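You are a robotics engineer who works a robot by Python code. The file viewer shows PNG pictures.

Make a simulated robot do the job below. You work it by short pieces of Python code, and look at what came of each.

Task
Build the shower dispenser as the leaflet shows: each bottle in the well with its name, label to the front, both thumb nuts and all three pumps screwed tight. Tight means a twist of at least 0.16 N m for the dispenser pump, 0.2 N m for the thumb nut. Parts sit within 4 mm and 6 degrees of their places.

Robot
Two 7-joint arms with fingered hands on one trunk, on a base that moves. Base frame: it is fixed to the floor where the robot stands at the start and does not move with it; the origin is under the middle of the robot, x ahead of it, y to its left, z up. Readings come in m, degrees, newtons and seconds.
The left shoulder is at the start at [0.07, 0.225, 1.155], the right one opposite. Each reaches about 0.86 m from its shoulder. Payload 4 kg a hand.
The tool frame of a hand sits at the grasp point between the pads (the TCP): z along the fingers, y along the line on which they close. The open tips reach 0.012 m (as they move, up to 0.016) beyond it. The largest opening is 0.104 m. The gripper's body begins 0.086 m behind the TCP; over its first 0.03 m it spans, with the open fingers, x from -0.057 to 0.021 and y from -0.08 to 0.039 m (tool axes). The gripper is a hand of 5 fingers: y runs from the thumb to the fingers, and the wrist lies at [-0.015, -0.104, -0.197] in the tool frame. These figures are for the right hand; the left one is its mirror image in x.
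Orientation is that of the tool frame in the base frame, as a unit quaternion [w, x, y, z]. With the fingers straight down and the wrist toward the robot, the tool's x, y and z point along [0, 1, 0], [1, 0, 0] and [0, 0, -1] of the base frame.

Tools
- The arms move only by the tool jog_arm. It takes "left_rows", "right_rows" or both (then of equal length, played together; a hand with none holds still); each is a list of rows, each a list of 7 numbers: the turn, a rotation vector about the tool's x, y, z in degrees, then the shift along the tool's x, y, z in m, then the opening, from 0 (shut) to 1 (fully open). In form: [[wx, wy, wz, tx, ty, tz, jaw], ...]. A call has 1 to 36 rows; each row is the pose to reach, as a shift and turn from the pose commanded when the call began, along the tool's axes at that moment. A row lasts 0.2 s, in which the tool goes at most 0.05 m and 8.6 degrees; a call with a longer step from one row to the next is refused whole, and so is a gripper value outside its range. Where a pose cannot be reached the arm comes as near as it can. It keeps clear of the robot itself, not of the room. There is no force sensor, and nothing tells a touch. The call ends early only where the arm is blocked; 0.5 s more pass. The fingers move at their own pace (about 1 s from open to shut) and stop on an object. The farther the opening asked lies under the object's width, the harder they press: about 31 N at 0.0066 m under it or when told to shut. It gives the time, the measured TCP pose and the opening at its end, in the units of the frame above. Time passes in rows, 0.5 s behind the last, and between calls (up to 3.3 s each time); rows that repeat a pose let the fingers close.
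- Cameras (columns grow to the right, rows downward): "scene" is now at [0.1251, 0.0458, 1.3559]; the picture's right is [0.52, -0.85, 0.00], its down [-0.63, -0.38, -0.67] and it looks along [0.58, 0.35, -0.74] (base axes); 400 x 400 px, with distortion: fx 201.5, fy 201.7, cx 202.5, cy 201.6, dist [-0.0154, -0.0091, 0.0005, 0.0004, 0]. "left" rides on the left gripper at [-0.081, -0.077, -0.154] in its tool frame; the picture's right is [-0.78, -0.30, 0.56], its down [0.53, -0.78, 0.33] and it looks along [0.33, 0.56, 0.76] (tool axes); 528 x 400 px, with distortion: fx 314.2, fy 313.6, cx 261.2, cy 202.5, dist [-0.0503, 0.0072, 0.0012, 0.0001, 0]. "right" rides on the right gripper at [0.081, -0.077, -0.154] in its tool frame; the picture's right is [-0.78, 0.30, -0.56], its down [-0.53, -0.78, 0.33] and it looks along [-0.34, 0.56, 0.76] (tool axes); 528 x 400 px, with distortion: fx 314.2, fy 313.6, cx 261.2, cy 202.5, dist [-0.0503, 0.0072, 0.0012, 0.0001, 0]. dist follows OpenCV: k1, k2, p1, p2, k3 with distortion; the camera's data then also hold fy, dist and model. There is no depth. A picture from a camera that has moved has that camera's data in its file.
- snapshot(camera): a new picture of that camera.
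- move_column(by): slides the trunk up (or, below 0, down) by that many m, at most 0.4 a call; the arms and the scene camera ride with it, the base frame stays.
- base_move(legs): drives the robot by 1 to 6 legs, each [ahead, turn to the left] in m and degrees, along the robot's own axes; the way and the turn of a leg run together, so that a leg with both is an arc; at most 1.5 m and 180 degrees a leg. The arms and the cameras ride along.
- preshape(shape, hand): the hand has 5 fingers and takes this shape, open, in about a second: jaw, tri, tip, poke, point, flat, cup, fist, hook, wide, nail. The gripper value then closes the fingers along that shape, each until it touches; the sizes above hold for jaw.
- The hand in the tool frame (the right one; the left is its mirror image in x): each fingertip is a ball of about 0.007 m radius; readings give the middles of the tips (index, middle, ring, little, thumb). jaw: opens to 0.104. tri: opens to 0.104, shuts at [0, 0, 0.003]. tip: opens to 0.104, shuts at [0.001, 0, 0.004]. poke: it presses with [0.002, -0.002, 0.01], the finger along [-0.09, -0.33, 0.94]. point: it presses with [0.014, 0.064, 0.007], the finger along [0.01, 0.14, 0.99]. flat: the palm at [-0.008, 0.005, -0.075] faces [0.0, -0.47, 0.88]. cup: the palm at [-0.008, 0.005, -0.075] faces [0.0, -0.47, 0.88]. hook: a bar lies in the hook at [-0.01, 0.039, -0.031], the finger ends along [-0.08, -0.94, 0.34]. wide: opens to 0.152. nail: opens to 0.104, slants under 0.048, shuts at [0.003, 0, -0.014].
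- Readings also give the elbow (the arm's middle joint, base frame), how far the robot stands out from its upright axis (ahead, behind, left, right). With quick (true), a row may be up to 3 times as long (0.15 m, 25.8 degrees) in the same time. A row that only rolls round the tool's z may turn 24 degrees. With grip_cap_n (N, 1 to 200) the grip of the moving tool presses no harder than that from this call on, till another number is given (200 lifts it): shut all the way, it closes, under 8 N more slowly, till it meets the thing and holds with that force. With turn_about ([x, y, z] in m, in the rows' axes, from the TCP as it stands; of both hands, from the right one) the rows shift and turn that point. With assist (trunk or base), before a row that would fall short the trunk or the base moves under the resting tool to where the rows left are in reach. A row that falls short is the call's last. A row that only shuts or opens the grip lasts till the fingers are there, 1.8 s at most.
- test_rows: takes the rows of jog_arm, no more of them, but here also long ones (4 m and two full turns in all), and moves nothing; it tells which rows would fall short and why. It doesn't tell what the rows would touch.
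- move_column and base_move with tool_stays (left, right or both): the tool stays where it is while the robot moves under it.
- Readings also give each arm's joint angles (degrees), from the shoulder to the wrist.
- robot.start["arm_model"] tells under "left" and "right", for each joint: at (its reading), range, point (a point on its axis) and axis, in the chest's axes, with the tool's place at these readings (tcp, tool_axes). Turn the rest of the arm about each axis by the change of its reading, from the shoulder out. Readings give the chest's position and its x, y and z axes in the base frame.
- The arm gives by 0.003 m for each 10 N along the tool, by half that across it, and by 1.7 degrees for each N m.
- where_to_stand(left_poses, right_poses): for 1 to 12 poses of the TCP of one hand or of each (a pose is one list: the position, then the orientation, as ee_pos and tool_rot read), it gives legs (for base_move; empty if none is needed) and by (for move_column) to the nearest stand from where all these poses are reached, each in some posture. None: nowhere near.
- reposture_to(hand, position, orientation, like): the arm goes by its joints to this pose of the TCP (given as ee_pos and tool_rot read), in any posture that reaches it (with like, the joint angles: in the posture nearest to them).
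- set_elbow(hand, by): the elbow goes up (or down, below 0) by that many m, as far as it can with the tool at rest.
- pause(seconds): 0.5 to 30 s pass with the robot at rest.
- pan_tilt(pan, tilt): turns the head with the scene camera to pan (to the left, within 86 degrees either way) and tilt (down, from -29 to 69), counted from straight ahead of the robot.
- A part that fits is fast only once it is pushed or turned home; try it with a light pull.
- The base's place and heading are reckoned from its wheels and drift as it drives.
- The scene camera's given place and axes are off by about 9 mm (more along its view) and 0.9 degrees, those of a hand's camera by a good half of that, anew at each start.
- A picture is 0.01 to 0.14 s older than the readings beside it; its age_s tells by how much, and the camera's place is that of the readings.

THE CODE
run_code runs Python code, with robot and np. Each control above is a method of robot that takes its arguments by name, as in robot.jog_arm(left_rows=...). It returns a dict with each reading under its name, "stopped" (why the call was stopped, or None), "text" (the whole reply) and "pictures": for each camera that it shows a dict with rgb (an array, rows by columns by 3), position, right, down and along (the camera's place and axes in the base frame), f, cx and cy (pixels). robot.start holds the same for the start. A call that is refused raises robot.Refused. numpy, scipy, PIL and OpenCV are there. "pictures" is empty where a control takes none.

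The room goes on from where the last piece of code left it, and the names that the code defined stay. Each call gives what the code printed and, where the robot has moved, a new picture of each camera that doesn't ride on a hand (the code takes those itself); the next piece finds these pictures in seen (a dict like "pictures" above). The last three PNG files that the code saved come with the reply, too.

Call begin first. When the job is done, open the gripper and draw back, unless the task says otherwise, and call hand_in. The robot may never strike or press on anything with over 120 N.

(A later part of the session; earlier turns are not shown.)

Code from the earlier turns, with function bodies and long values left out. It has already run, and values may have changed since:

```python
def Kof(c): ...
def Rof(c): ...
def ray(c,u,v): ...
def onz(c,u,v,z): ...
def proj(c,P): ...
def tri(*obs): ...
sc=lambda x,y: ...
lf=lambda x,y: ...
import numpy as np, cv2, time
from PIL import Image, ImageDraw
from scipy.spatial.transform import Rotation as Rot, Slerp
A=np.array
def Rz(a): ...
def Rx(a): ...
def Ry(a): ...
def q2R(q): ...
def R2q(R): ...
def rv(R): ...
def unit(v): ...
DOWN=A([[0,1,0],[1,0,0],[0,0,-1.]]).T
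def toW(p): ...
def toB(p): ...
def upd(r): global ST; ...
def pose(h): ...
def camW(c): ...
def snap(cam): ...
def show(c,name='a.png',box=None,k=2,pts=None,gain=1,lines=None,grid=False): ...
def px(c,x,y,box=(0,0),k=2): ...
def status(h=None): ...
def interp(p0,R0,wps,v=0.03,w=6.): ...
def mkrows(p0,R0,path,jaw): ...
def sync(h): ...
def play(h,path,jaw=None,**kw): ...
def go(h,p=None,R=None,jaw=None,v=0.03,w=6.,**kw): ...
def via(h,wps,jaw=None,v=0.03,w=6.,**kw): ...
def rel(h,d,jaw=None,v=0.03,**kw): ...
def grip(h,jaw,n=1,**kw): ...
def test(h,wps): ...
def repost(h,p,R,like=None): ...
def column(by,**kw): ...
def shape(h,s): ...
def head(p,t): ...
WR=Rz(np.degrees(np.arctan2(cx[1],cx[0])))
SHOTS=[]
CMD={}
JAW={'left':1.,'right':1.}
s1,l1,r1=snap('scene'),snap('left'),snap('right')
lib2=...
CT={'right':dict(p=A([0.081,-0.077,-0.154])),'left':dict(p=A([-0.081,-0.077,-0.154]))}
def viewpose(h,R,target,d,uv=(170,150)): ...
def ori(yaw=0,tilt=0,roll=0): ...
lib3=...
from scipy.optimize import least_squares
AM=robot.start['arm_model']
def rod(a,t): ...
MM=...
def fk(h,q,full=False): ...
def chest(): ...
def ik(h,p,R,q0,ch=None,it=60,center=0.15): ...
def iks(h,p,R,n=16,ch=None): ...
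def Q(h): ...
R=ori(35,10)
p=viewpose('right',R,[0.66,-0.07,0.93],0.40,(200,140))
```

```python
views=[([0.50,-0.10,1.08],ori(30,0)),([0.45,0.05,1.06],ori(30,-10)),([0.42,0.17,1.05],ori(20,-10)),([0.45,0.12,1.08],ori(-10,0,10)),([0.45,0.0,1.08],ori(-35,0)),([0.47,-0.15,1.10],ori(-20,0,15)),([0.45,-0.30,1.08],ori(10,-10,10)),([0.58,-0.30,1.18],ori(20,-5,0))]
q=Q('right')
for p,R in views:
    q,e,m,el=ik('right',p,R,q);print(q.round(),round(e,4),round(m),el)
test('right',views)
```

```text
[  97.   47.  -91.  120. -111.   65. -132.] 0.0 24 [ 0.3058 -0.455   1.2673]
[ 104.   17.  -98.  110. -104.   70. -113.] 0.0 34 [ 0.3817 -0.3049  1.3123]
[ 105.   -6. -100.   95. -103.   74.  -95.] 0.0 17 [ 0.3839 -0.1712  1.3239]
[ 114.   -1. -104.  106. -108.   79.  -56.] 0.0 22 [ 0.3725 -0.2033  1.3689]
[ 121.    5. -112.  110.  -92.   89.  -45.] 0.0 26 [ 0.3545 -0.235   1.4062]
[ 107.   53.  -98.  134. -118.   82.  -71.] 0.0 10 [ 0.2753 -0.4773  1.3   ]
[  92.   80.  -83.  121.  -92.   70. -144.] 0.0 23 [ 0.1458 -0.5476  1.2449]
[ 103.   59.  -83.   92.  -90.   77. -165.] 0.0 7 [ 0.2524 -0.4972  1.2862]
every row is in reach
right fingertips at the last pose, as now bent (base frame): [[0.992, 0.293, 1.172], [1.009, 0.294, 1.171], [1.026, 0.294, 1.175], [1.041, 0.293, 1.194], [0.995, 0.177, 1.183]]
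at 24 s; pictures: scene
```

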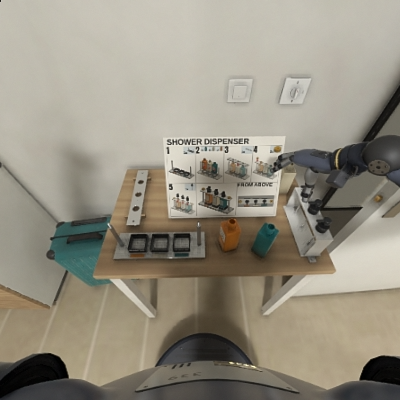

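```python
RV=[SHOTS[-1]]
for p,R in views:
    if not go('right',p,R): break
    RV.append(snap('right'))
status('right')
def sheet(cs,name,cols=2,k=1.25,**kw):
    ims=[show(c,None,k=k,**kw) for c in cs];w,h=ims[0].size
    out=Image.new('RGB',(w*cols,h*((len(ims)+cols-1)//cols)))
    for i,im in enumerate(ims):
        ImageDraw.Draw(im).text((4,4),str(cs[i]['id']),fill=(255,0,0)); out.paste(im,(w*(i%cols),h*(i//cols)))
    out.save(name)
sheet(RV[1:5],'a.png');sheet(RV[5:9],'b.png')
```

```text
right p [ 0.5796 -0.2995  1.1803] z [-0.084 -0.027 -0.996] y [ 0.937  0.339 -0.088] w 0.1037 q [115.8, 58.9, -100.9, 92.8, -83.9, 69.6, -165.4] elb [ 0.239 -0.499  1.327]
t 36.9 chest [-0.0013 -0.0008  1.2462]
at 37 s; pictures: scene, a.png, b.png
```

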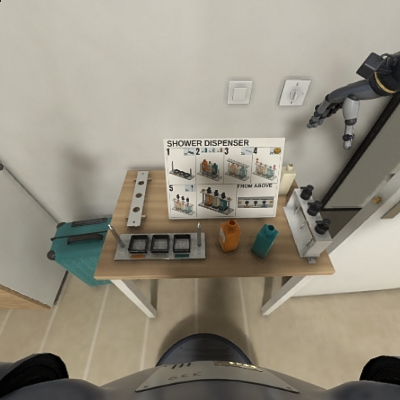

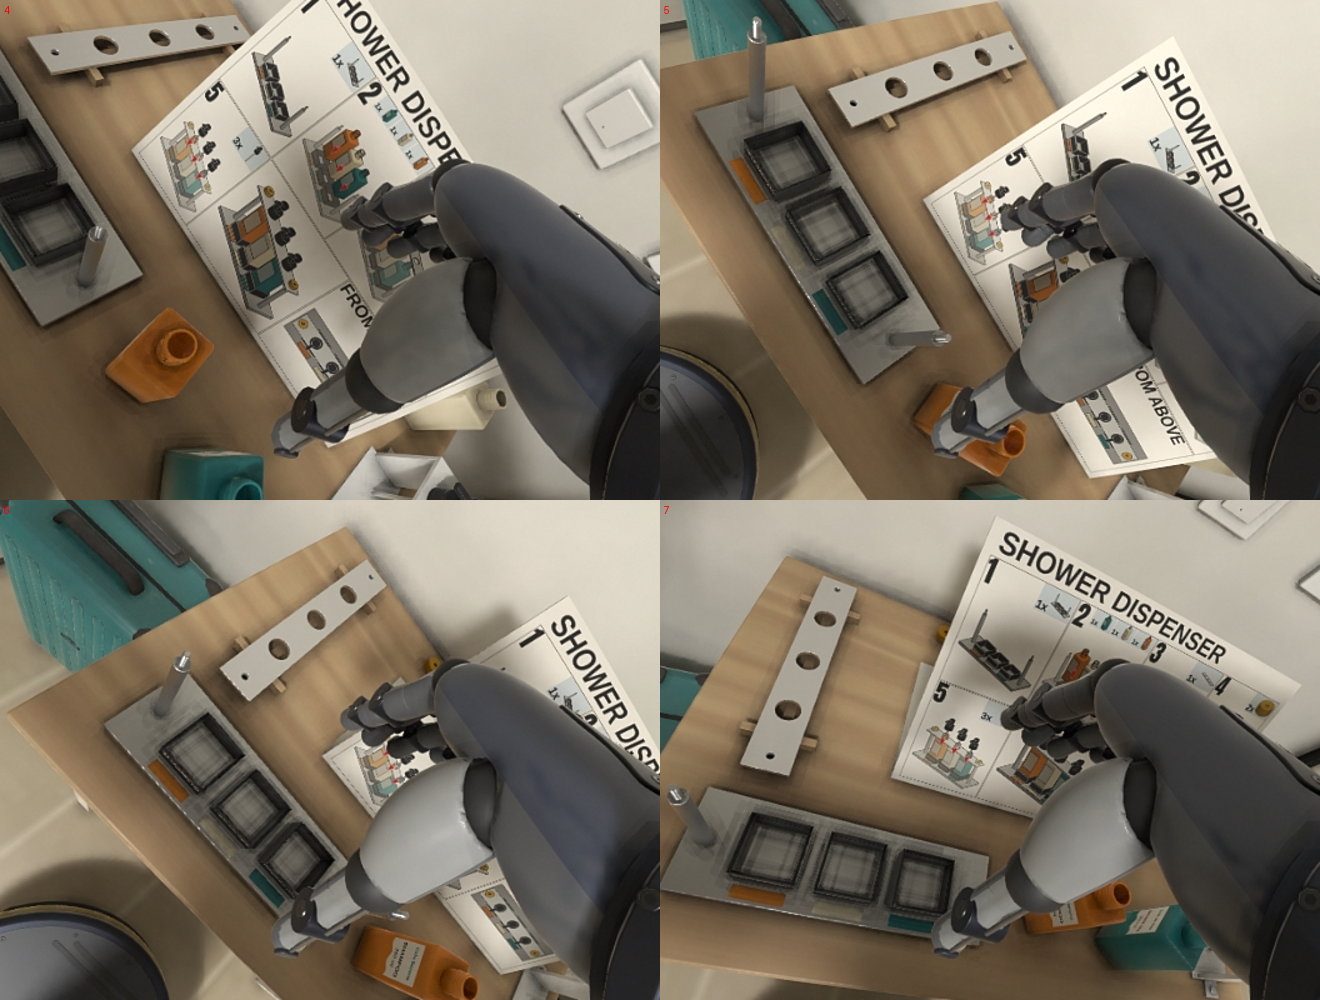

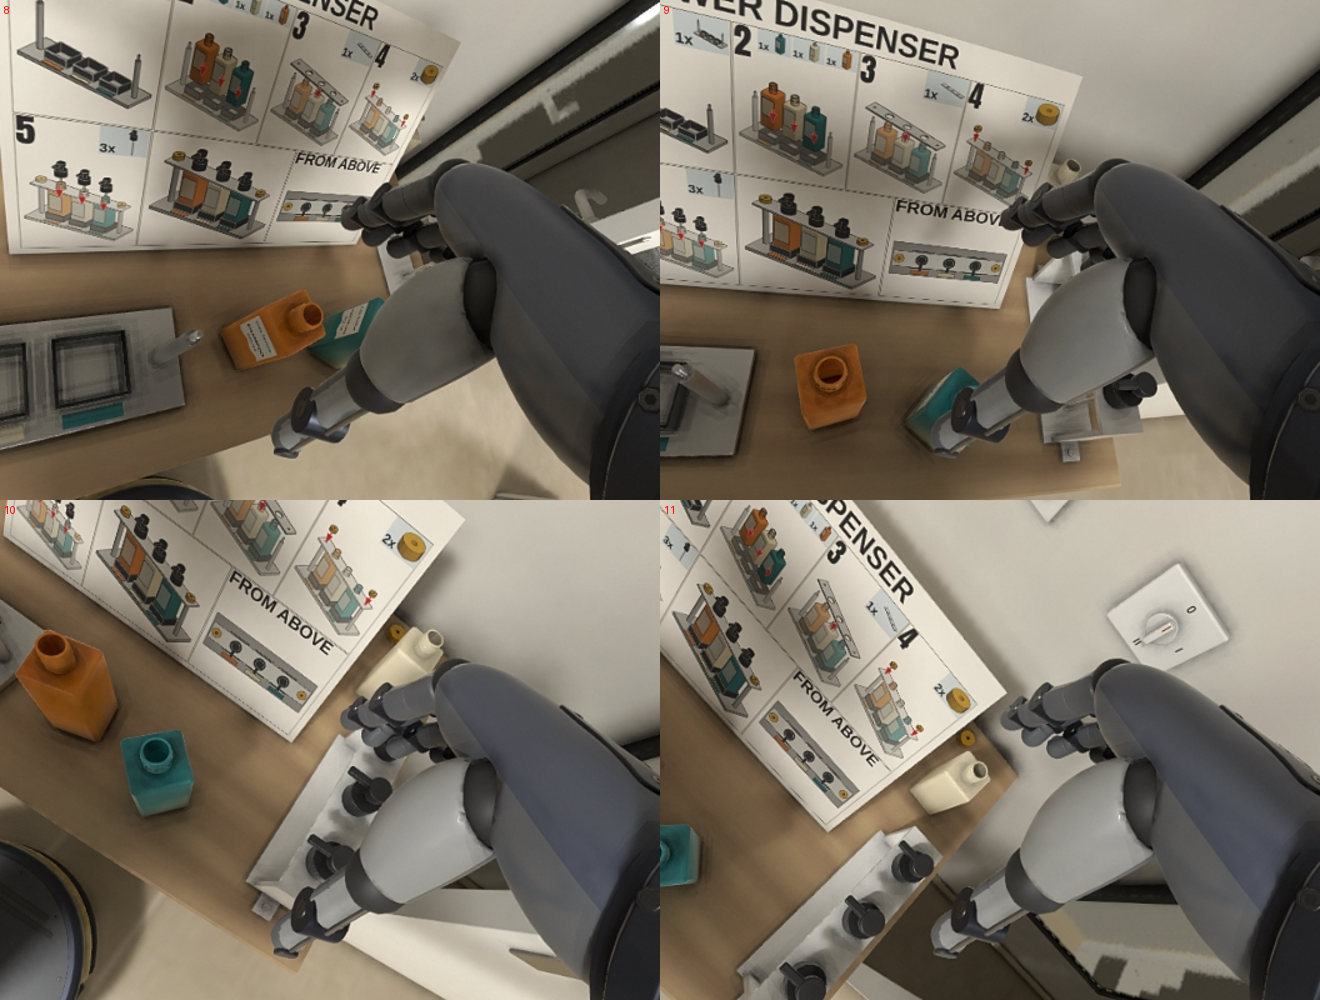

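```python
go('right',[0.42,-0.36,1.15],ori(0,0))
viewsL=[([0.45,0.32,1.08],ori(-10,-10,-10)),([0.58,0.28,1.15],ori(-20,-5,0)),([0.47,0.17,1.08],ori(-30,0)),([0.50,0.05,1.08],ori(-35,10)),([0.43,-0.03,1.07],ori(-30,-10)),([0.45,-0.05,1.10],ori(0,0,-10)),([0.45,0.08,1.08],ori(25,0,-15)),([0.42,0.2,1.08],ori(10,0,-25))]
q=Q('left')
for p,R in viewsL:
    q,e,m,el=ik('left',p,R,q);print(q.round(),round(e,4),round(m),el)
test('left',viewsL)
```

```text
[-21. 109.  18. 119.  99. -50.  30.] 0.0 25 [0.1272 0.5352 1.346 ]
[-44. 130.  43.  96. 109. -49.  15.] 0.0 17 [0.2326 0.4693 1.3997]
[-41. 131.  37. 128.  77. -35.  51.] 0.0 16 [0.2273 0.4671 1.4085]
[-55. 145.  51. 124.  52. -35.  79.] 0.0 2 [0.3049 0.4009 1.3995]
[-65. 146.  74. 118.  78. -63.  73.] 0.1164 1 [0.3293 0.3931 1.3642]
[-65. 146.  78. 123.  66. -76. 114.] 0.1445 1 [0.3289 0.3929 1.3654]
[-60. 146.  64. 134.  63. -78. 136.] 0.017 1 [0.3199 0.3942 1.3821]
[-29. 112.  23. 143.  53. -44. 105.] 0.0092 1 [0.1474 0.5284 1.3532]
every row is in reach
left fingertips at the last pose, as now bent (base frame): [[0.49, 0.324, 1.079], [0.475, 0.328, 1.071], [0.459, 0.332, 1.067], [0.437, 0.334, 1.078], [0.46, 0.21, 1.077]]
at 38 s; pictures: scene
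```

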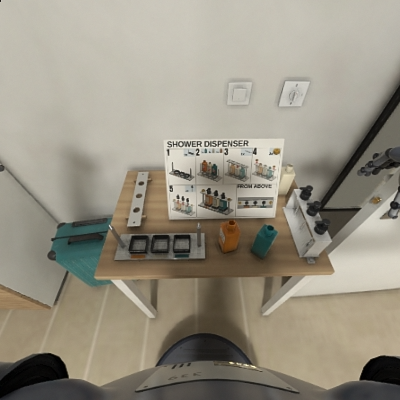

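```python
LV=[]
for p,R in viewsL:
    if not go('left',p,R): break
    LV.append(snap('left')); print(Q('left'),toW(ST['left_elbow']))
status('left')
sheet(LV[:4],'a.png');sheet(LV[4:],'b.png')
```

```text
[-26.5 104.   27.1 119.9  95.5 -55.7  31.6] [0.1286 0.543  1.3152]
[-41.8 130.4  41.1  96.1 110.7 -48.4  14.1] [0.2315 0.4679 1.4015]
[-39.4 130.9  35.8 127.7  78.3 -34.1  50. ] [0.2237 0.4673 1.411 ]
[-54.5 144.7  51.  124.   52.6 -34.7  77.8] [0.3038 0.4042 1.3973]
  off left [0.0418 0.0525 0.0048] [ -6.6559 -10.5979  -3.1616] 
[-66.2 146.7  68.2 123.   64.2 -52.1  69.4] [0.3351 0.3922 1.3581]
  off left [ 0.0305  0.0611 -0.0018] [ -1.8996  -8.5841 -13.1786] 
[-67.  146.5  70.8 126.9  53.  -59.9  98.6] [0.3366 0.3918 1.3503]
  off left [ 0.064   0.0577 -0.0021] [ -1.5139  -8.6275 -13.2222] 
[-56.8 132.7  51.5 130.6  45.  -56.5 118.8] [0.2773 0.4596 1.3636]
  off left [ 0.0923  0.0619 -0.0074] [ -1.7731  -8.454  -13.0031] 
[-31.2 110.4  16.8 120.6  78.1 -16.7  58.3] [0.1506 0.5322 1.3384]
left p [0.5123 0.2619 1.0726] z [ 0.105 -0.464 -0.879] y [ 0.988 -0.049  0.145] w 0.1039 q [-31.2, 110.4, 16.8, 120.6, 78.1, -16.7, 58.3] elb [0.151 0.532 1.338]
t 51.6 chest [ 0.0005 -0.0018  1.2461]
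at 52 s; pictures: scene, a.png, b.png
```

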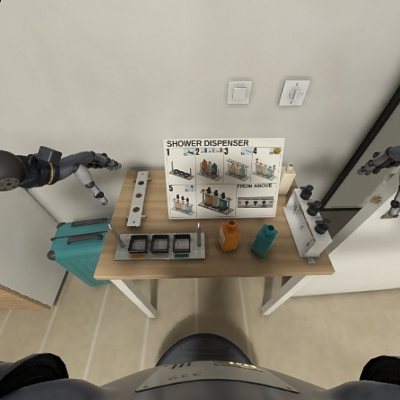

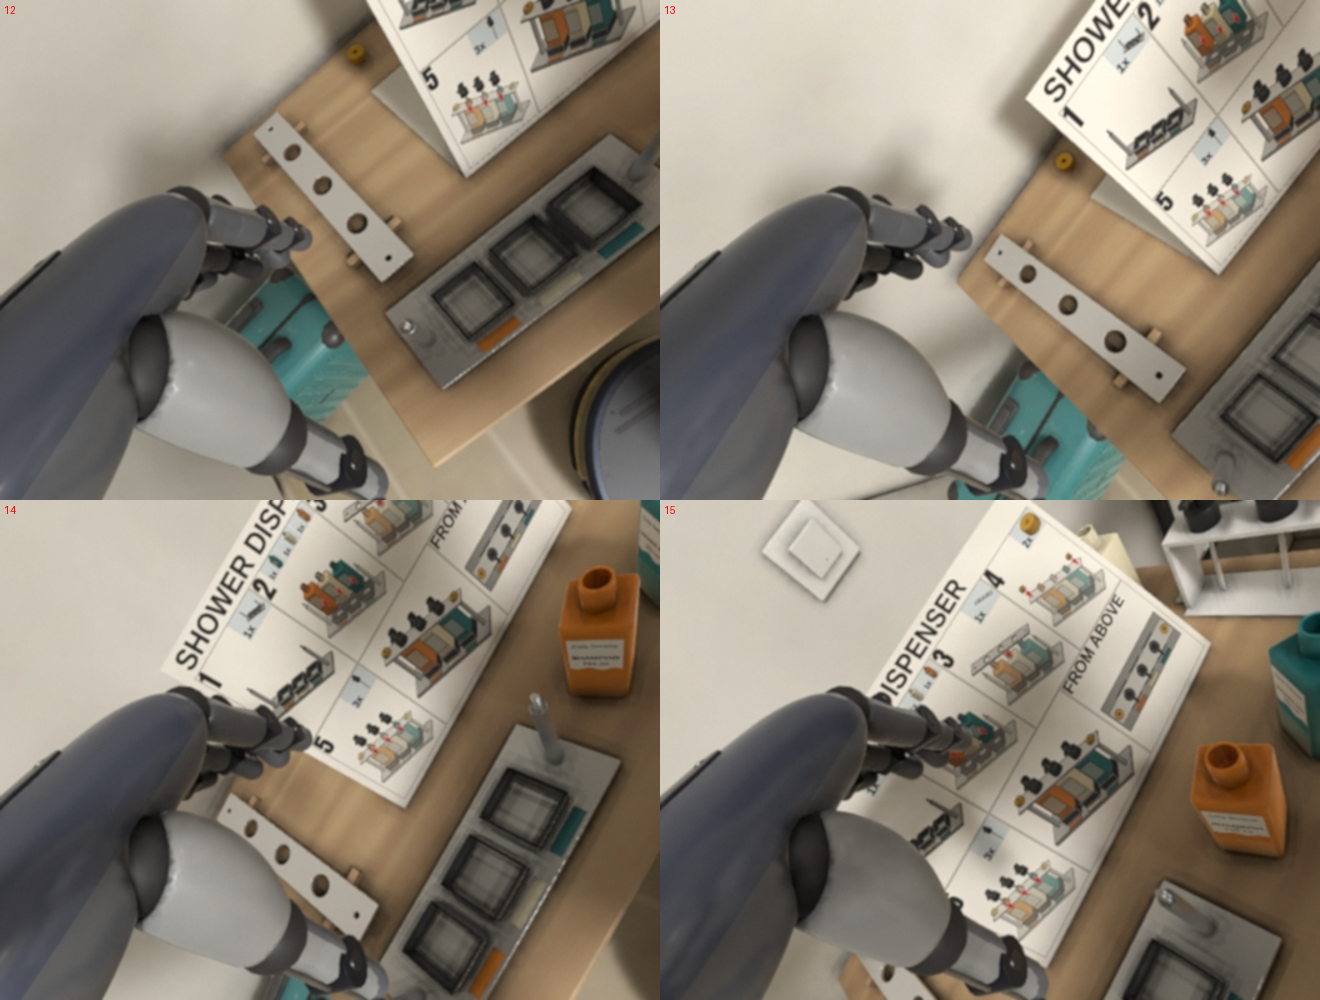

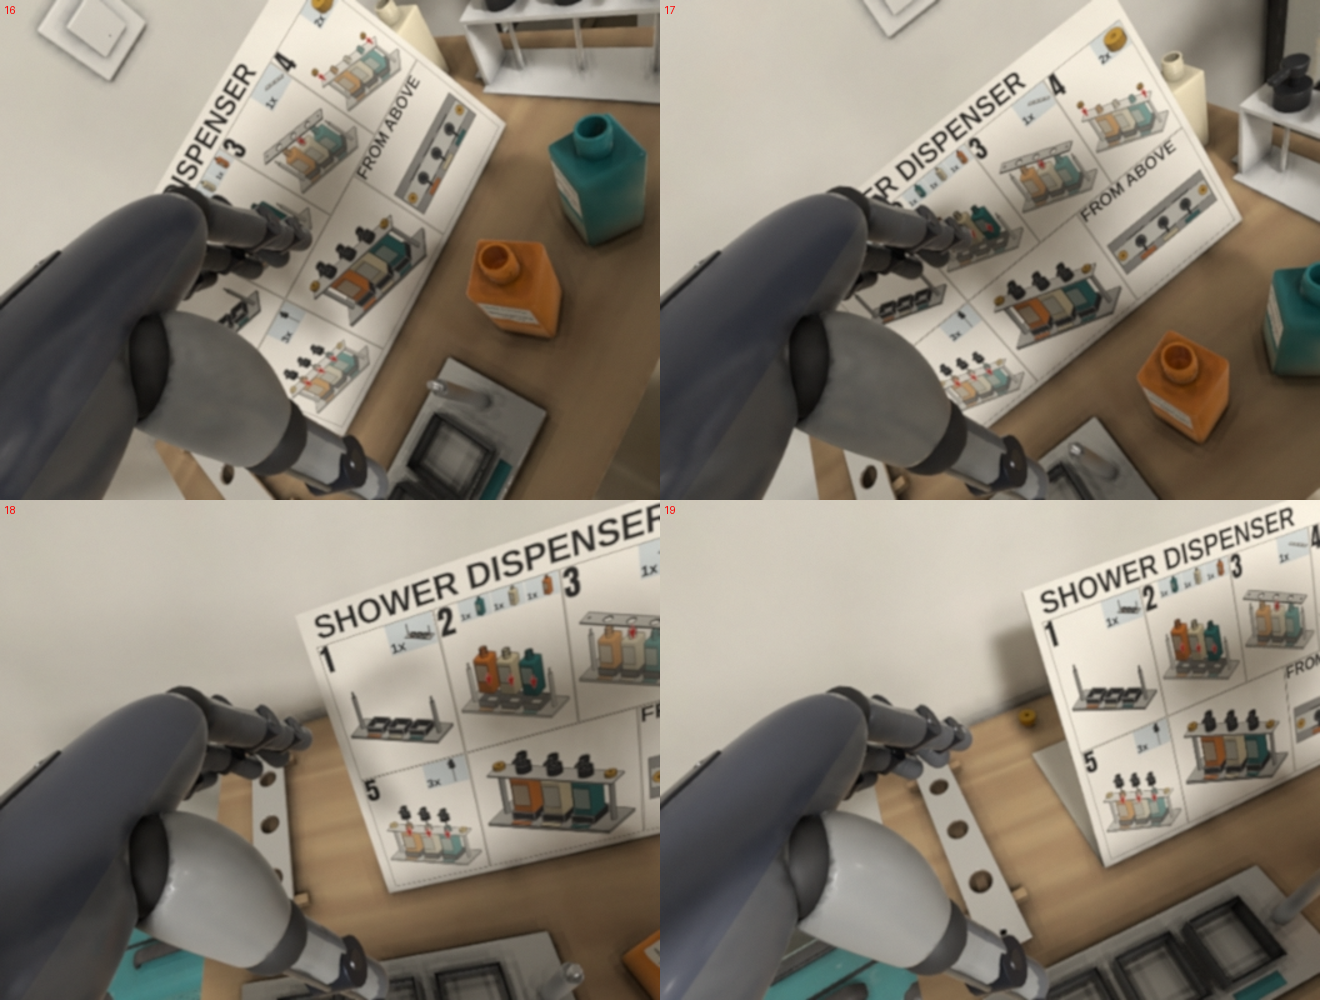

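```python
lib4='''
class Short(Exception): pass
def extra(r):
    keys=set(r.keys()); return ' | '.join(l for l in r['text'].split('\\n') if l.split(':')[0] not in keys)
def play(h,path,jaw=None,tol=0.006,**kw):
    if jaw is not None: JAW[h]=float(jaw)
    for i in range(0,len(path),36):
        seg=path[i:i+36]; p0,R0=CMD[h]
        r=upd(robot.jog_arm(**{h+'_rows':mkrows(p0,R0,seg,JAW[h])},**kw))
        x=extra(r)
        if x: print('  msg:',x)
        p,R=pose(h); e=np.linalg.norm(p-seg[-1][0]); a=np.linalg.norm(rv(R.T@seg[-1][1]))
        if r['stopped'] or e>tol or a>4 or 'short' in x:
            print('  off',h,p-seg[-1][0],rv(R@seg[-1][1].T),Q(h)); sync(h); raise Short(h)
        CMD[h]=seg[-1]
    return True
'''
exec(lib4); sync('left')
print(ST['text'])
hm={}
for h,V in (('right',RV),('left',LV)):
    m=np.zeros((400,528),np.uint8)
    poly=A([(270,165),(290,145),(345,135),(365,122),(410,140),(528,215),(528,400),(470,400),(400,290),(290,335),(235,372),(212,355),(235,300),(275,280),(300,230),(310,205),(272,190)])
    if h=='left': poly=A([(252,190),(235,168),(170,152),(150,143),(90,160),(0,225),(0,400),(70,400),(108,345),(200,385),(240,400),(315,400),(312,370),(250,320),(200,265),(165,243),(235,222)])
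    cv2.fillPoly(m,[poly.astype(np.int32)],255); hm[h]=cv2.dilate(m,np.ones((17,17),np.uint8))
LO=A([0.592,0.135,0.805]);LU=unit([0.005,-1,0]);LVv=unit([0.135,0,0.262])
def rect(c,O=LO,U=LU,V=LVv,W=0.44,H=0.33,s=0.0007,m0=0.015):
    uu,vv=np.meshgrid(np.arange(int(W/s))*s-m0,H-m0-np.arange(int(H/s))*s)
    P=O+uu[...,None]*U+vv[...,None]*V
    pp=proj(c,P.reshape(-1,3)).reshape(*uu.shape,2).astype(np.float32)
    im=cv2.remap(c['rgb'],pp[...,0],pp[...,1],cv2.INTER_CUBIC)
    ok=np.full(c['rgb'].shape[:2],255,np.uint8)
    if c['cam'] in hm: ok=255-hm[c['cam']]
    ok=cv2.remap(ok,pp[...,0],pp[...,1],cv2.INTER_NEAREST)
    return im,ok,pp
VS=RV+LV+[s1,r1]
RC=[rect(c) for c in VS]
Image.fromarray(np.vstack([np.hstack([RC[i][0]*(RC[i][1][...,None]>0) for i in idx]) for idx in([0,1,5],[6,11,15],[13,16,17])])).resize((1260,945)).save('a.png')
```

```text
time_s: 51.6
left_ee_pos: [0.4488, 0.378, 1.0726]
left_tool_rot: [0.245, 0.222, 0.944, 0.019]
left_width: 0.1039
left_shape: jaw
left_fingertips: [[-0.0059, 0.0576, 0.0028], [0.0115, 0.0592, 0.004], [0.0285, 0.0597, 0.0], [0.0429, 0.0574, -0.0189], [-0.0002, -0.0583, 0.0015]]
left_joint angles: [-31.2, 110.4, 16.8, 120.6, 78.1, -16.7, 58.3]
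left_elbow: [0.0644, 0.1411, 1.3384]
right_ee_pos: [0.9925, 0.0639, 1.1489]
right_tool_rot: [0.0, 0.187, 0.982, 0.002]
right_width: 0.1037
right_shape: jaw
right_fingertips: [[0.0065, 0.0589, 0.0031], [-0.0107, 0.0596, 0.0042], [-0.0278, 0.0586, 0.0004], [-0.0434, 0.0574, -0.0186], [-0.0005, -0.06, 0.0023]]
right_joint angles: [121.0, 91.4, -98.7, 130.9, -99.6, 78.7, -139.7]
right_elbow: [1.0523, -0.3215, 1.2486]
left joints allow a turn about the tool's z of: [0.0, -170.0]
trunk travel left (down, up): [-0.742, 0.198]
robot x, y, heading: [0.5084, -0.1926, 68.6]
stands out: [0.586, 0.27, 0.61, 0.624]
chest position: [0.5058, -0.1949, 1.2461]
chest axes: [[0.368, 0.9298, -0.0003], [-0.9298, 0.368, 0.0005], [0.0006, 0.0001, 1.0]]
head pan, tilt: [0.1, 49.9]
at 52 s; pictures: a.png
```

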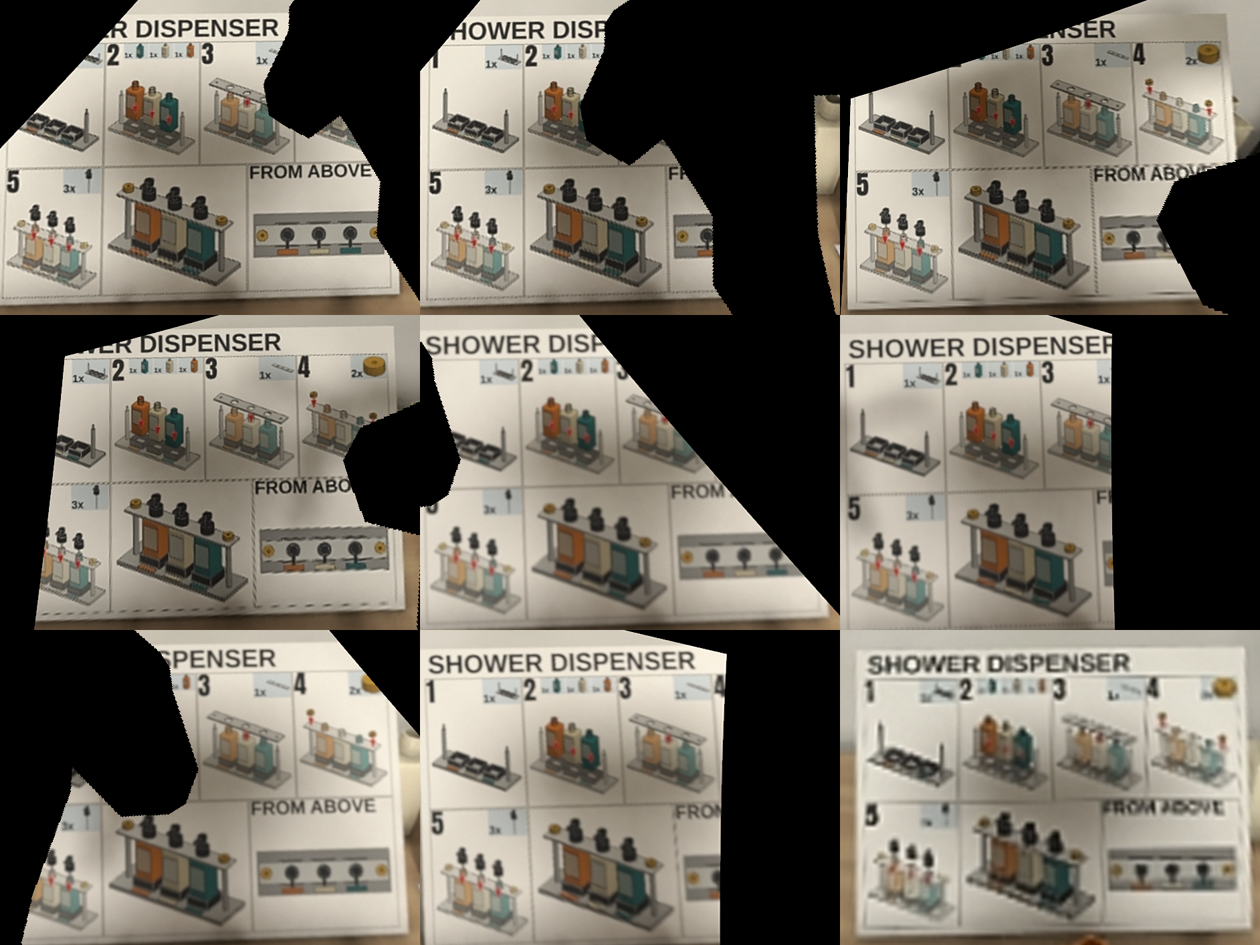

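```python
def prep(im,sg=1.5):
    g=cv2.cvtColor(im,cv2.COLOR_RGB2GRAY).astype(np.float32)+5
    return cv2.GaussianBlur(g,(0,0),sg)/cv2.GaussianBlur(g,(0,0),14)
G=[prep(r[0]) for r in RC]
hw=20
OKE=[cv2.erode(r[1],np.ones((2*hw+3,2*hw+3),np.uint8),borderValue=0) for r in RC]
inner=np.zeros_like(OKE[0]);inner[35:420,35:570]=255
tracks=[];used=np.zeros_like(inner)
for ref in [6,16,5,4]:
    pts=cv2.goodFeaturesToTrack(G[ref],80,0.08,22,mask=OKE[ref]&inner&(255-used),blockSize=15)
    if pts is None: continue
    for x,y in pts[:,0].astype(int):
        T=G[ref][y-hw:y+hw+1,x-hw:x+hw+1];tr={}
        for j in range(len(VS)):
            x0,y0=max(0,x-hw-36),max(0,y-hw-36)
            m=cv2.matchTemplate(G[j][y0:y+hw+37,x0:x+hw+37],T,cv2.TM_CCOEFF_NORMED)
            _,mx,_,(a,b)=cv2.minMaxLoc(m)
            if mx<0.8 or a in(0,m.shape[1]-1) or b in(0,m.shape[0]-1): continue
            xx,yy=x0+a+hw,y0+b+hw
            if not OKE[j][yy,xx]: continue
            dx=.5*(m[b,a-1]-m[b,a+1])/(m[b,a-1]-2*mx+m[b,a+1]);dy=.5*(m[b-1,a]-m[b+1,a])/(m[b-1,a]-2*mx+m[b+1,a])
            tr[j]=[float(cv2.getRectSubPix(RC[j][2][...,k].copy(),(1,1),(float(xx+dx),float(yy+dy)))[0,0]) for k in(0,1)]
        if len(tr)>=4: tracks.append(tr)
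    used|=OKE[ref]
print(len(tracks),[sum(j in t for t in tracks) for j in range(len(VS))])
def undist(c,uv): return cv2.undistortPoints(A(uv,float).reshape(-1,1,2),Kof(c),A(c['dist']))[:,0]
def ba(VS,tracks,sp=0.0007,sr=0.1):
    from scipy.sparse import lil_matrix
    ob=[(j,i,*undist(VS[j],t[j])[0]) for i,t in enumerate(tracks) for j in t]
    J=A([o[0] for o in ob]);I=A([o[1] for o in ob]);U=A([o[2:] for o in ob]);F=A([VS[j]['f'] for j in J])
    P0=A([tri(*[(VS[j],*t[j]) for j in t])[0] for t in tracks]);n=len(VS)
    ci=A([['right','left','scene'].index(c['cam']) for c in VS])
    R0=A([Rof(c) for c in VS]);p0=A([c['position'] for c in VS])
    def f(x):
        he=x[:18].reshape(3,6);pv=x[18:18+6*n].reshape(n,6);P=x[18+6*n:].reshape(-1,3)
        d=he[ci]+pv
        R=R0@Rot.from_rotvec(d[:,3:]).as_matrix();p=p0+np.einsum('nij,nj->ni',R0,d[:,:3])
        X=np.einsum('nji,nj->ni',R[J],P[I]-p[J])
        e=(X[:,:2]/X[:,2:]-U)*F[:,None]/0.5
        e=e/(1+(e**2).sum(1,keepdims=True)/4)**.25
        return np.r_[e.ravel(),(he/([.007]*3+[.012]*3)).ravel(),(pv/([sp]*3+[np.radians(sr)]*3)).ravel()]
    x0=np.r_[np.zeros(18+6*n),P0.ravel()]
    s=least_squares(f,x0,method='lm',x_scale=0.001)
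    x=s.x;C=np.linalg.inv(s.jac.T@s.jac)
    print('med px',np.median(np.abs(s.fun[:2*len(J)]))*.5)
    return x[:18].reshape(3,6),x[18:18+6*n].reshape(n,6),x[18+6*n:].reshape(-1,3),np.sqrt(np.diag(C))[:18].reshape(3,6)
t=time.time();he,pv,PP,sd=ba(VS,tracks);print(time.time()-t)
U6=A([1000]*3+[57.3]*3)
print(he*U6);print(sd*U6);print((pv*U6).round(2))
```

```text
99 [72, 55, 9, 6, 36, 69, 78, 41, 61, 18, 40, 67, 63, 54, 61, 72, 79, 96, 51]
med px 0.04770546958473217
6.695301532745361
[[ -3.4305   7.5777  -4.9414   0.173    0.0614   0.0016]
 [  3.5626  -3.6189   8.8617  -0.0299  -0.0914   0.2009]
 [ -7.762   -0.2522 -14.5703  -0.3224  -0.409   -0.4773]]
[[0.9481 0.8169 1.358  0.0951 0.0843 0.0845]
 [0.9488 0.8824 1.3472 0.0975 0.0993 0.0879]
 [3.9729 4.458  1.9929 0.3504 0.3078 0.1611]]
[[-0.48  0.4   0.86 -0.09 -0.05 -0.  ]
 [-0.36 -0.13  0.33  0.01 -0.04  0.01]
 [ 0.18 -0.08  0.17 -0.    0.04 -0.02]
 [ 0.32  0.28 -0.42 -0.09  0.09  0.01]
 [ 0.1  -0.2  -0.33  0.04  0.01  0.01]
 [-0.22 -0.43  0.36  0.07  0.03 -0.04]
 [ 0.42  0.25 -0.33 -0.02 -0.04  0.05]
 [ 0.24 -0.18 -0.66  0.07 -0.    0.03]
 [-0.1   0.04  0.44 -0.01  0.03  0.01]
 [ 0.19  0.04  0.16 -0.03 -0.01  0.05]
 [-0.44 -0.07 -0.32  0.03 -0.    0.01]
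 [ 0.65 -0.19  0.08  0.04  0.07  0.02]
 [ 0.26 -0.48 -0.59  0.05  0.03 -0.02]
 [-0.33  0.76 -0.1  -0.09 -0.05  0.04]
 [-0.16 -0.25  0.79  0.05 -0.03 -0.  ]
 [-0.26  0.29  0.21 -0.05 -0.01 -0.03]
 [ 0.13 -0.14 -0.15 -0.    0.   -0.06]
 [-0.08 -0.   -0.15 -0.01 -0.01 -0.01]
 [-0.13  0.13 -0.46  0.03 -0.05 -0.05]]
at 52 s; pictures: none, as the robot has not moved
```

```python
he,pv,PP,sd=ba(VS,tracks,0.00045,0.055);print(he*U6);print(sd*U6)
HE=dict(zip(['right','left','scene'],he))
lib5='''
def fix(c,d):
    R=Rof(c); c['position']=c['position']+R@d[:3]; R=R@Rot.from_rotvec(d[3:]).as_matrix()
    c['right'],c['down'],c['along']=R[:,0],R[:,1],R[:,2]; return c
def snap(cam):
    c=camW(robot.snapshot(camera=cam)['pictures'][cam]); c['cam']=cam
    c['raw']={k:c[k] for k in('position','right','down','along')}
    fix(c,HE[cam])
    if cam!='scene': c['tool']=pose(cam)
    c['poses']={h:pose(h) for h in('left','right')}
    c['chest']=chest(); c['head']=ST['head pan, tilt']
    SHOTS.append(c); c['id']=len(SHOTS)-1
    return c
def ortho(c,z,x0,x1,y0,y1,s=0.0004,gain=1):
    xs=np.arange(x1,x0,-s);ys=np.arange(y1,y0,-s);Y,X=np.meshgrid(ys,xs)
    pp=proj(c,np.stack([X,Y,X*0+z],-1).reshape(-1,3)).reshape(*X.shape,2).astype(np.float32)
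    im=cv2.remap(c['rgb'],pp[...,0],pp[...,1],cv2.INTER_CUBIC)
    return np.clip(255*(im/255.)**(1/gain),0,255).astype('uint8')
'''
exec(lib5)
for c in SHOTS:
    c['raw']={k:c[k] for k in('position','right','down','along')}; fix(c,HE[c['cam']])
for c,d in zip(VS,pv): fix(c,d)
u,s_,vt=np.linalg.svd(PP-PP.mean(0));print(PP.mean(0),vt[2],s_/np.sqrt(len(PP)))
show(SHOTS[5],'a.png',(0,0,264,320),4,gain=1.4)
show(SHOTS[7],'b.png',(0,160,300,400),4,gain=1.4)
show(SHOTS[6],'c.png',(70,100,340,380),4,gain=1.4)
```

```text
med px 0.05287384650781929
[[ -3.4921   7.4778  -5.5377   0.1679   0.082    0.0071]
 [  3.2676  -3.6692   8.4036  -0.0326  -0.0801   0.2022]
 [ -7.9904  -0.3844 -15.3185  -0.3279  -0.4084  -0.4821]]
[[0.6982 0.6244 0.9204 0.0711 0.0633 0.0549]
 [0.7126 0.6688 0.922  0.0748 0.077  0.0575]
 [3.9287 4.4199 1.5984 0.3419 0.2984 0.1281]]
[ 0.669  -0.0408  0.9509] [-0.8658 -0.026   0.4997] [0.1037 0.0851 0.0003]
at 52 s; pictures: a.png, b.png, c.png
```

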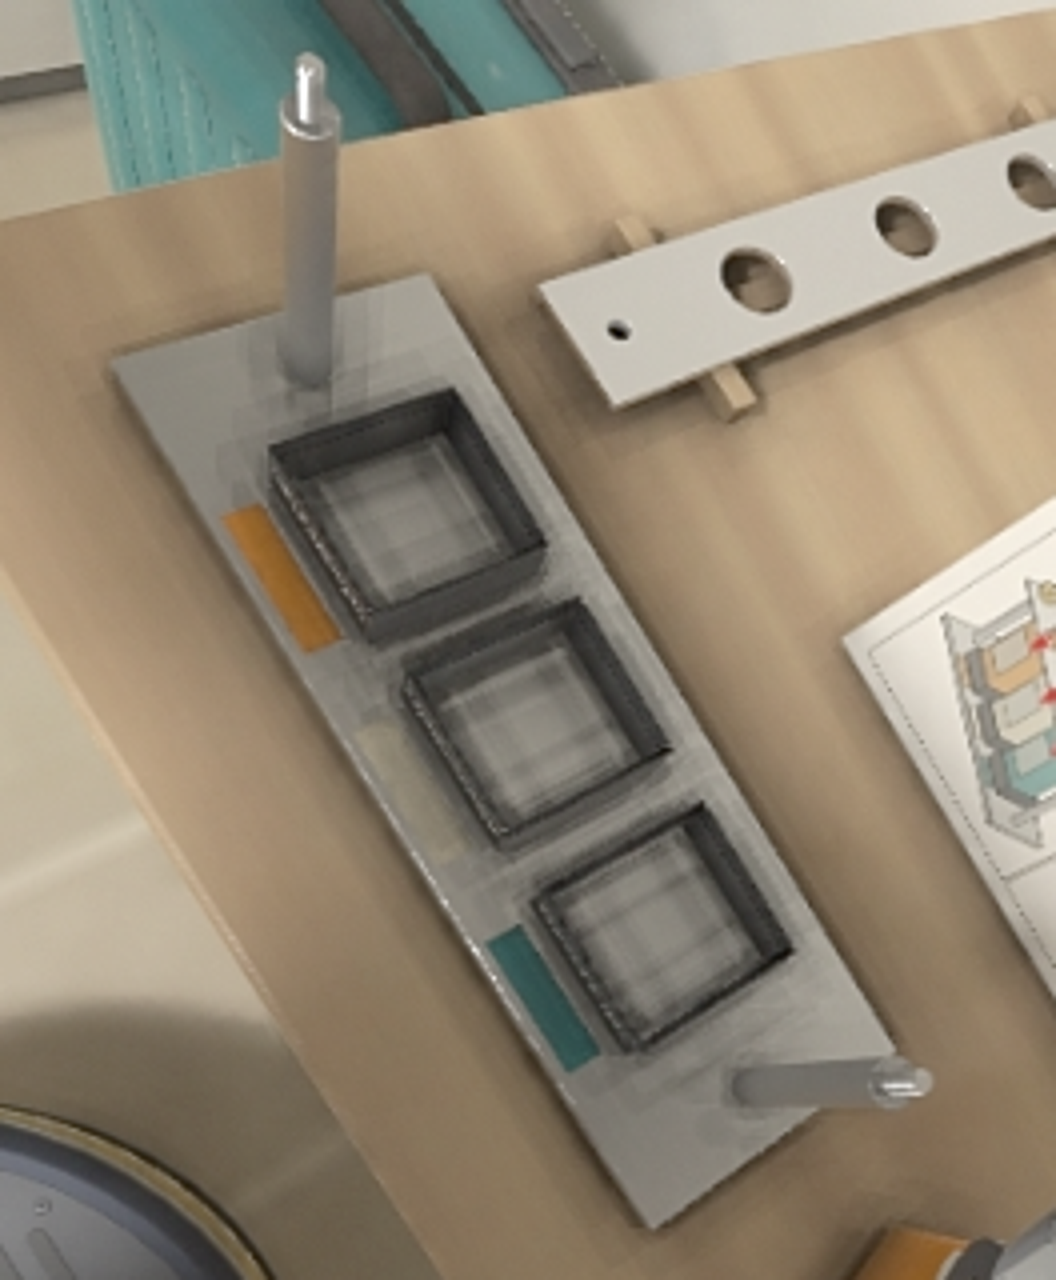

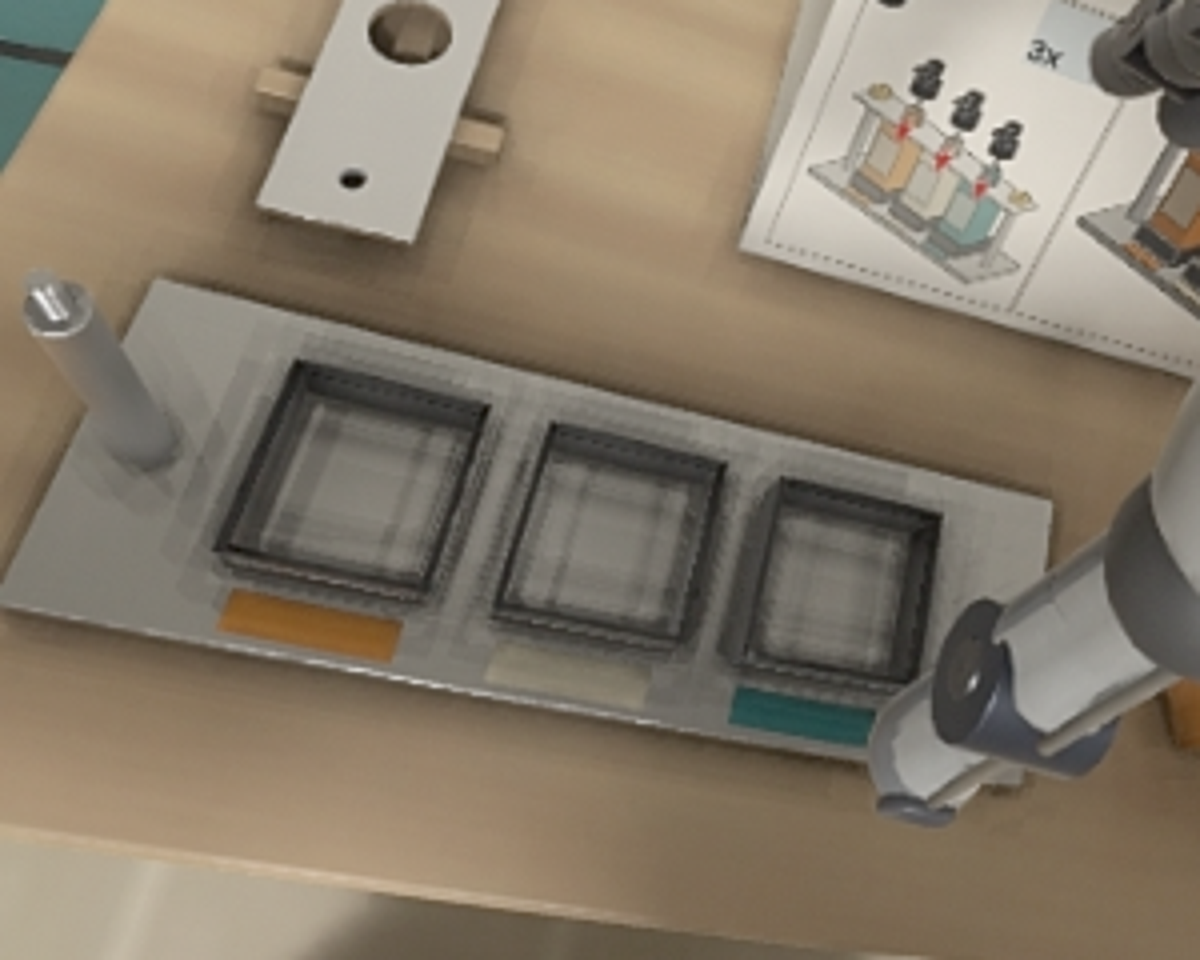

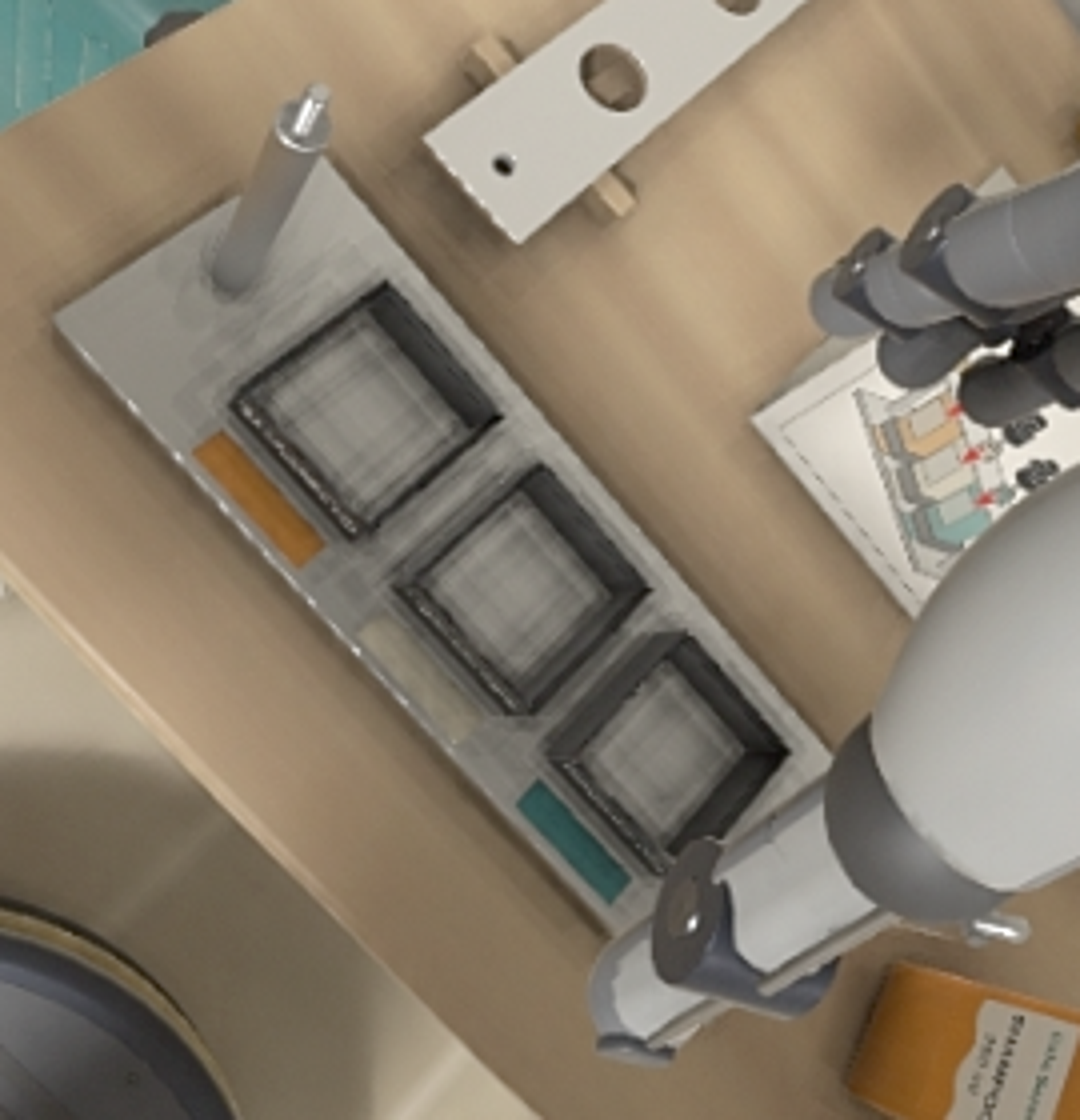

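```python
a=lambda x,y:px(SHOTS[5],x,y,(0,0),4); b=lambda x,y:px(SHOTS[7],x,y,(0,160),4); c_=lambda x,y:px(SHOTS[6],x,y,(70,100),4)
M={}
for n,o in dict(bFL=[a(111,362),b(0,600),c_(54,318)],bBL=[a(429,273),b(158,278)],bBR=[b(1052,501),a(897,1050)],
  w1BL=[a(454,388),b(298,359),c_(387,280)],w1BR=[a(546,544),b(491,405),c_(501,418)],w1FL=[a(268,446),b(215,549),c_(228,403)],
  w2BL=[a(581,597),b(553,421),c_(540,463)],w2BR=[a(672,749),b(728,463),c_(651,590)],
  w3BL=[a(702,801),b(781,477),c_(689,632)],w3BR=[a(794,952),b(942,515),c_(791,751)],w3FL=[a(535,898),c_(555,762)],
  postL=[a(310,116),b(59,306),c_(304,124)],postLtip=[a(310,62),b(39,281),c_(318,94)],postRtip=[a(922,1081),c_(1018,931)],
  h1=[a(619,329),b(353,179),c_(503,164)],H1=[a(756,280),b(410,33),c_(614,77)],pFL=[a(540,287),b(258,204),c_(424,138)],pFR=[a(614,405),b(412,240),c_(518,243)]).items():
    M[n],e=tri(*o);print(n,M[n],e)
print('bFR',onz(*a(652,1229),M['bFL'][2]))
Image.fromarray(np.vstack([ortho(SHOTS[i],M['w1BL'][2],0.39,0.55,-0.06,0.34,gain=1.5) for i in (5,7,12)])).save('a.png')
show(SHOTS[9],'b.png',(80,240,400,400),4,gain=1.5)
show(SHOTS[10],'c.png',(0,80,340,360),4,gain=1.5)
```

```text
bFL [0.4082 0.3124 0.8118] [0.0014, 0.0005, 0.0014]
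bBL [0.506  0.3154 0.8119] [0.0002, 0.0002]
bBR [0.5165 0.0073 0.808 ] [0.0001, 0.0001]
w1BL [0.4867 0.2642 0.8374] [0.0008, 0.0003, 0.0009]
w1BR [0.4885 0.2087 0.8359] [0.0009, 0.0008, 0.0004]
w1FL [0.4288 0.2626 0.8368] [0.0009, 0.0017, 0.0025]
w2BL [0.4896 0.1896 0.8347] [0.0002, 0.0004, 0.0003]
w2BR [0.4908 0.1339 0.8362] [0.0005, 0.0005, 0.0006]
w3BL [0.4909 0.1153 0.837 ] [0.0008, 0.0004, 0.0009]
w3BR [0.4932 0.0585 0.8348] [0.0006, 0.0004, 0.001]
w3FL [0.4341 0.1127 0.8225] [0.0001, 0.0001]
postL [0.4582 0.2956 0.9308] [0.001, 0.0002, 0.0009]
postLtip [0.4574 0.295  0.9498] [0.0005, 0.0002, 0.0008]
postRtip [0.467  0.0247 0.9443] [0.0001, 0.0001]
h1 [0.5536 0.2757 0.8206] [0.0005, 0.0004, 0.0009]
H1 [0.6121 0.2796 0.8217] [0.0008, 0.0002, 0.001]
pFL [0.536  0.2978 0.8197] [0.0008, 0.0001, 0.001]
pFR [0.539  0.251  0.8201] [0.0013, 0.0002, 0.0011]
bFR [0.4159 0.0053 0.8118]
at 52 s; pictures: a.png, b.png, c.png
```

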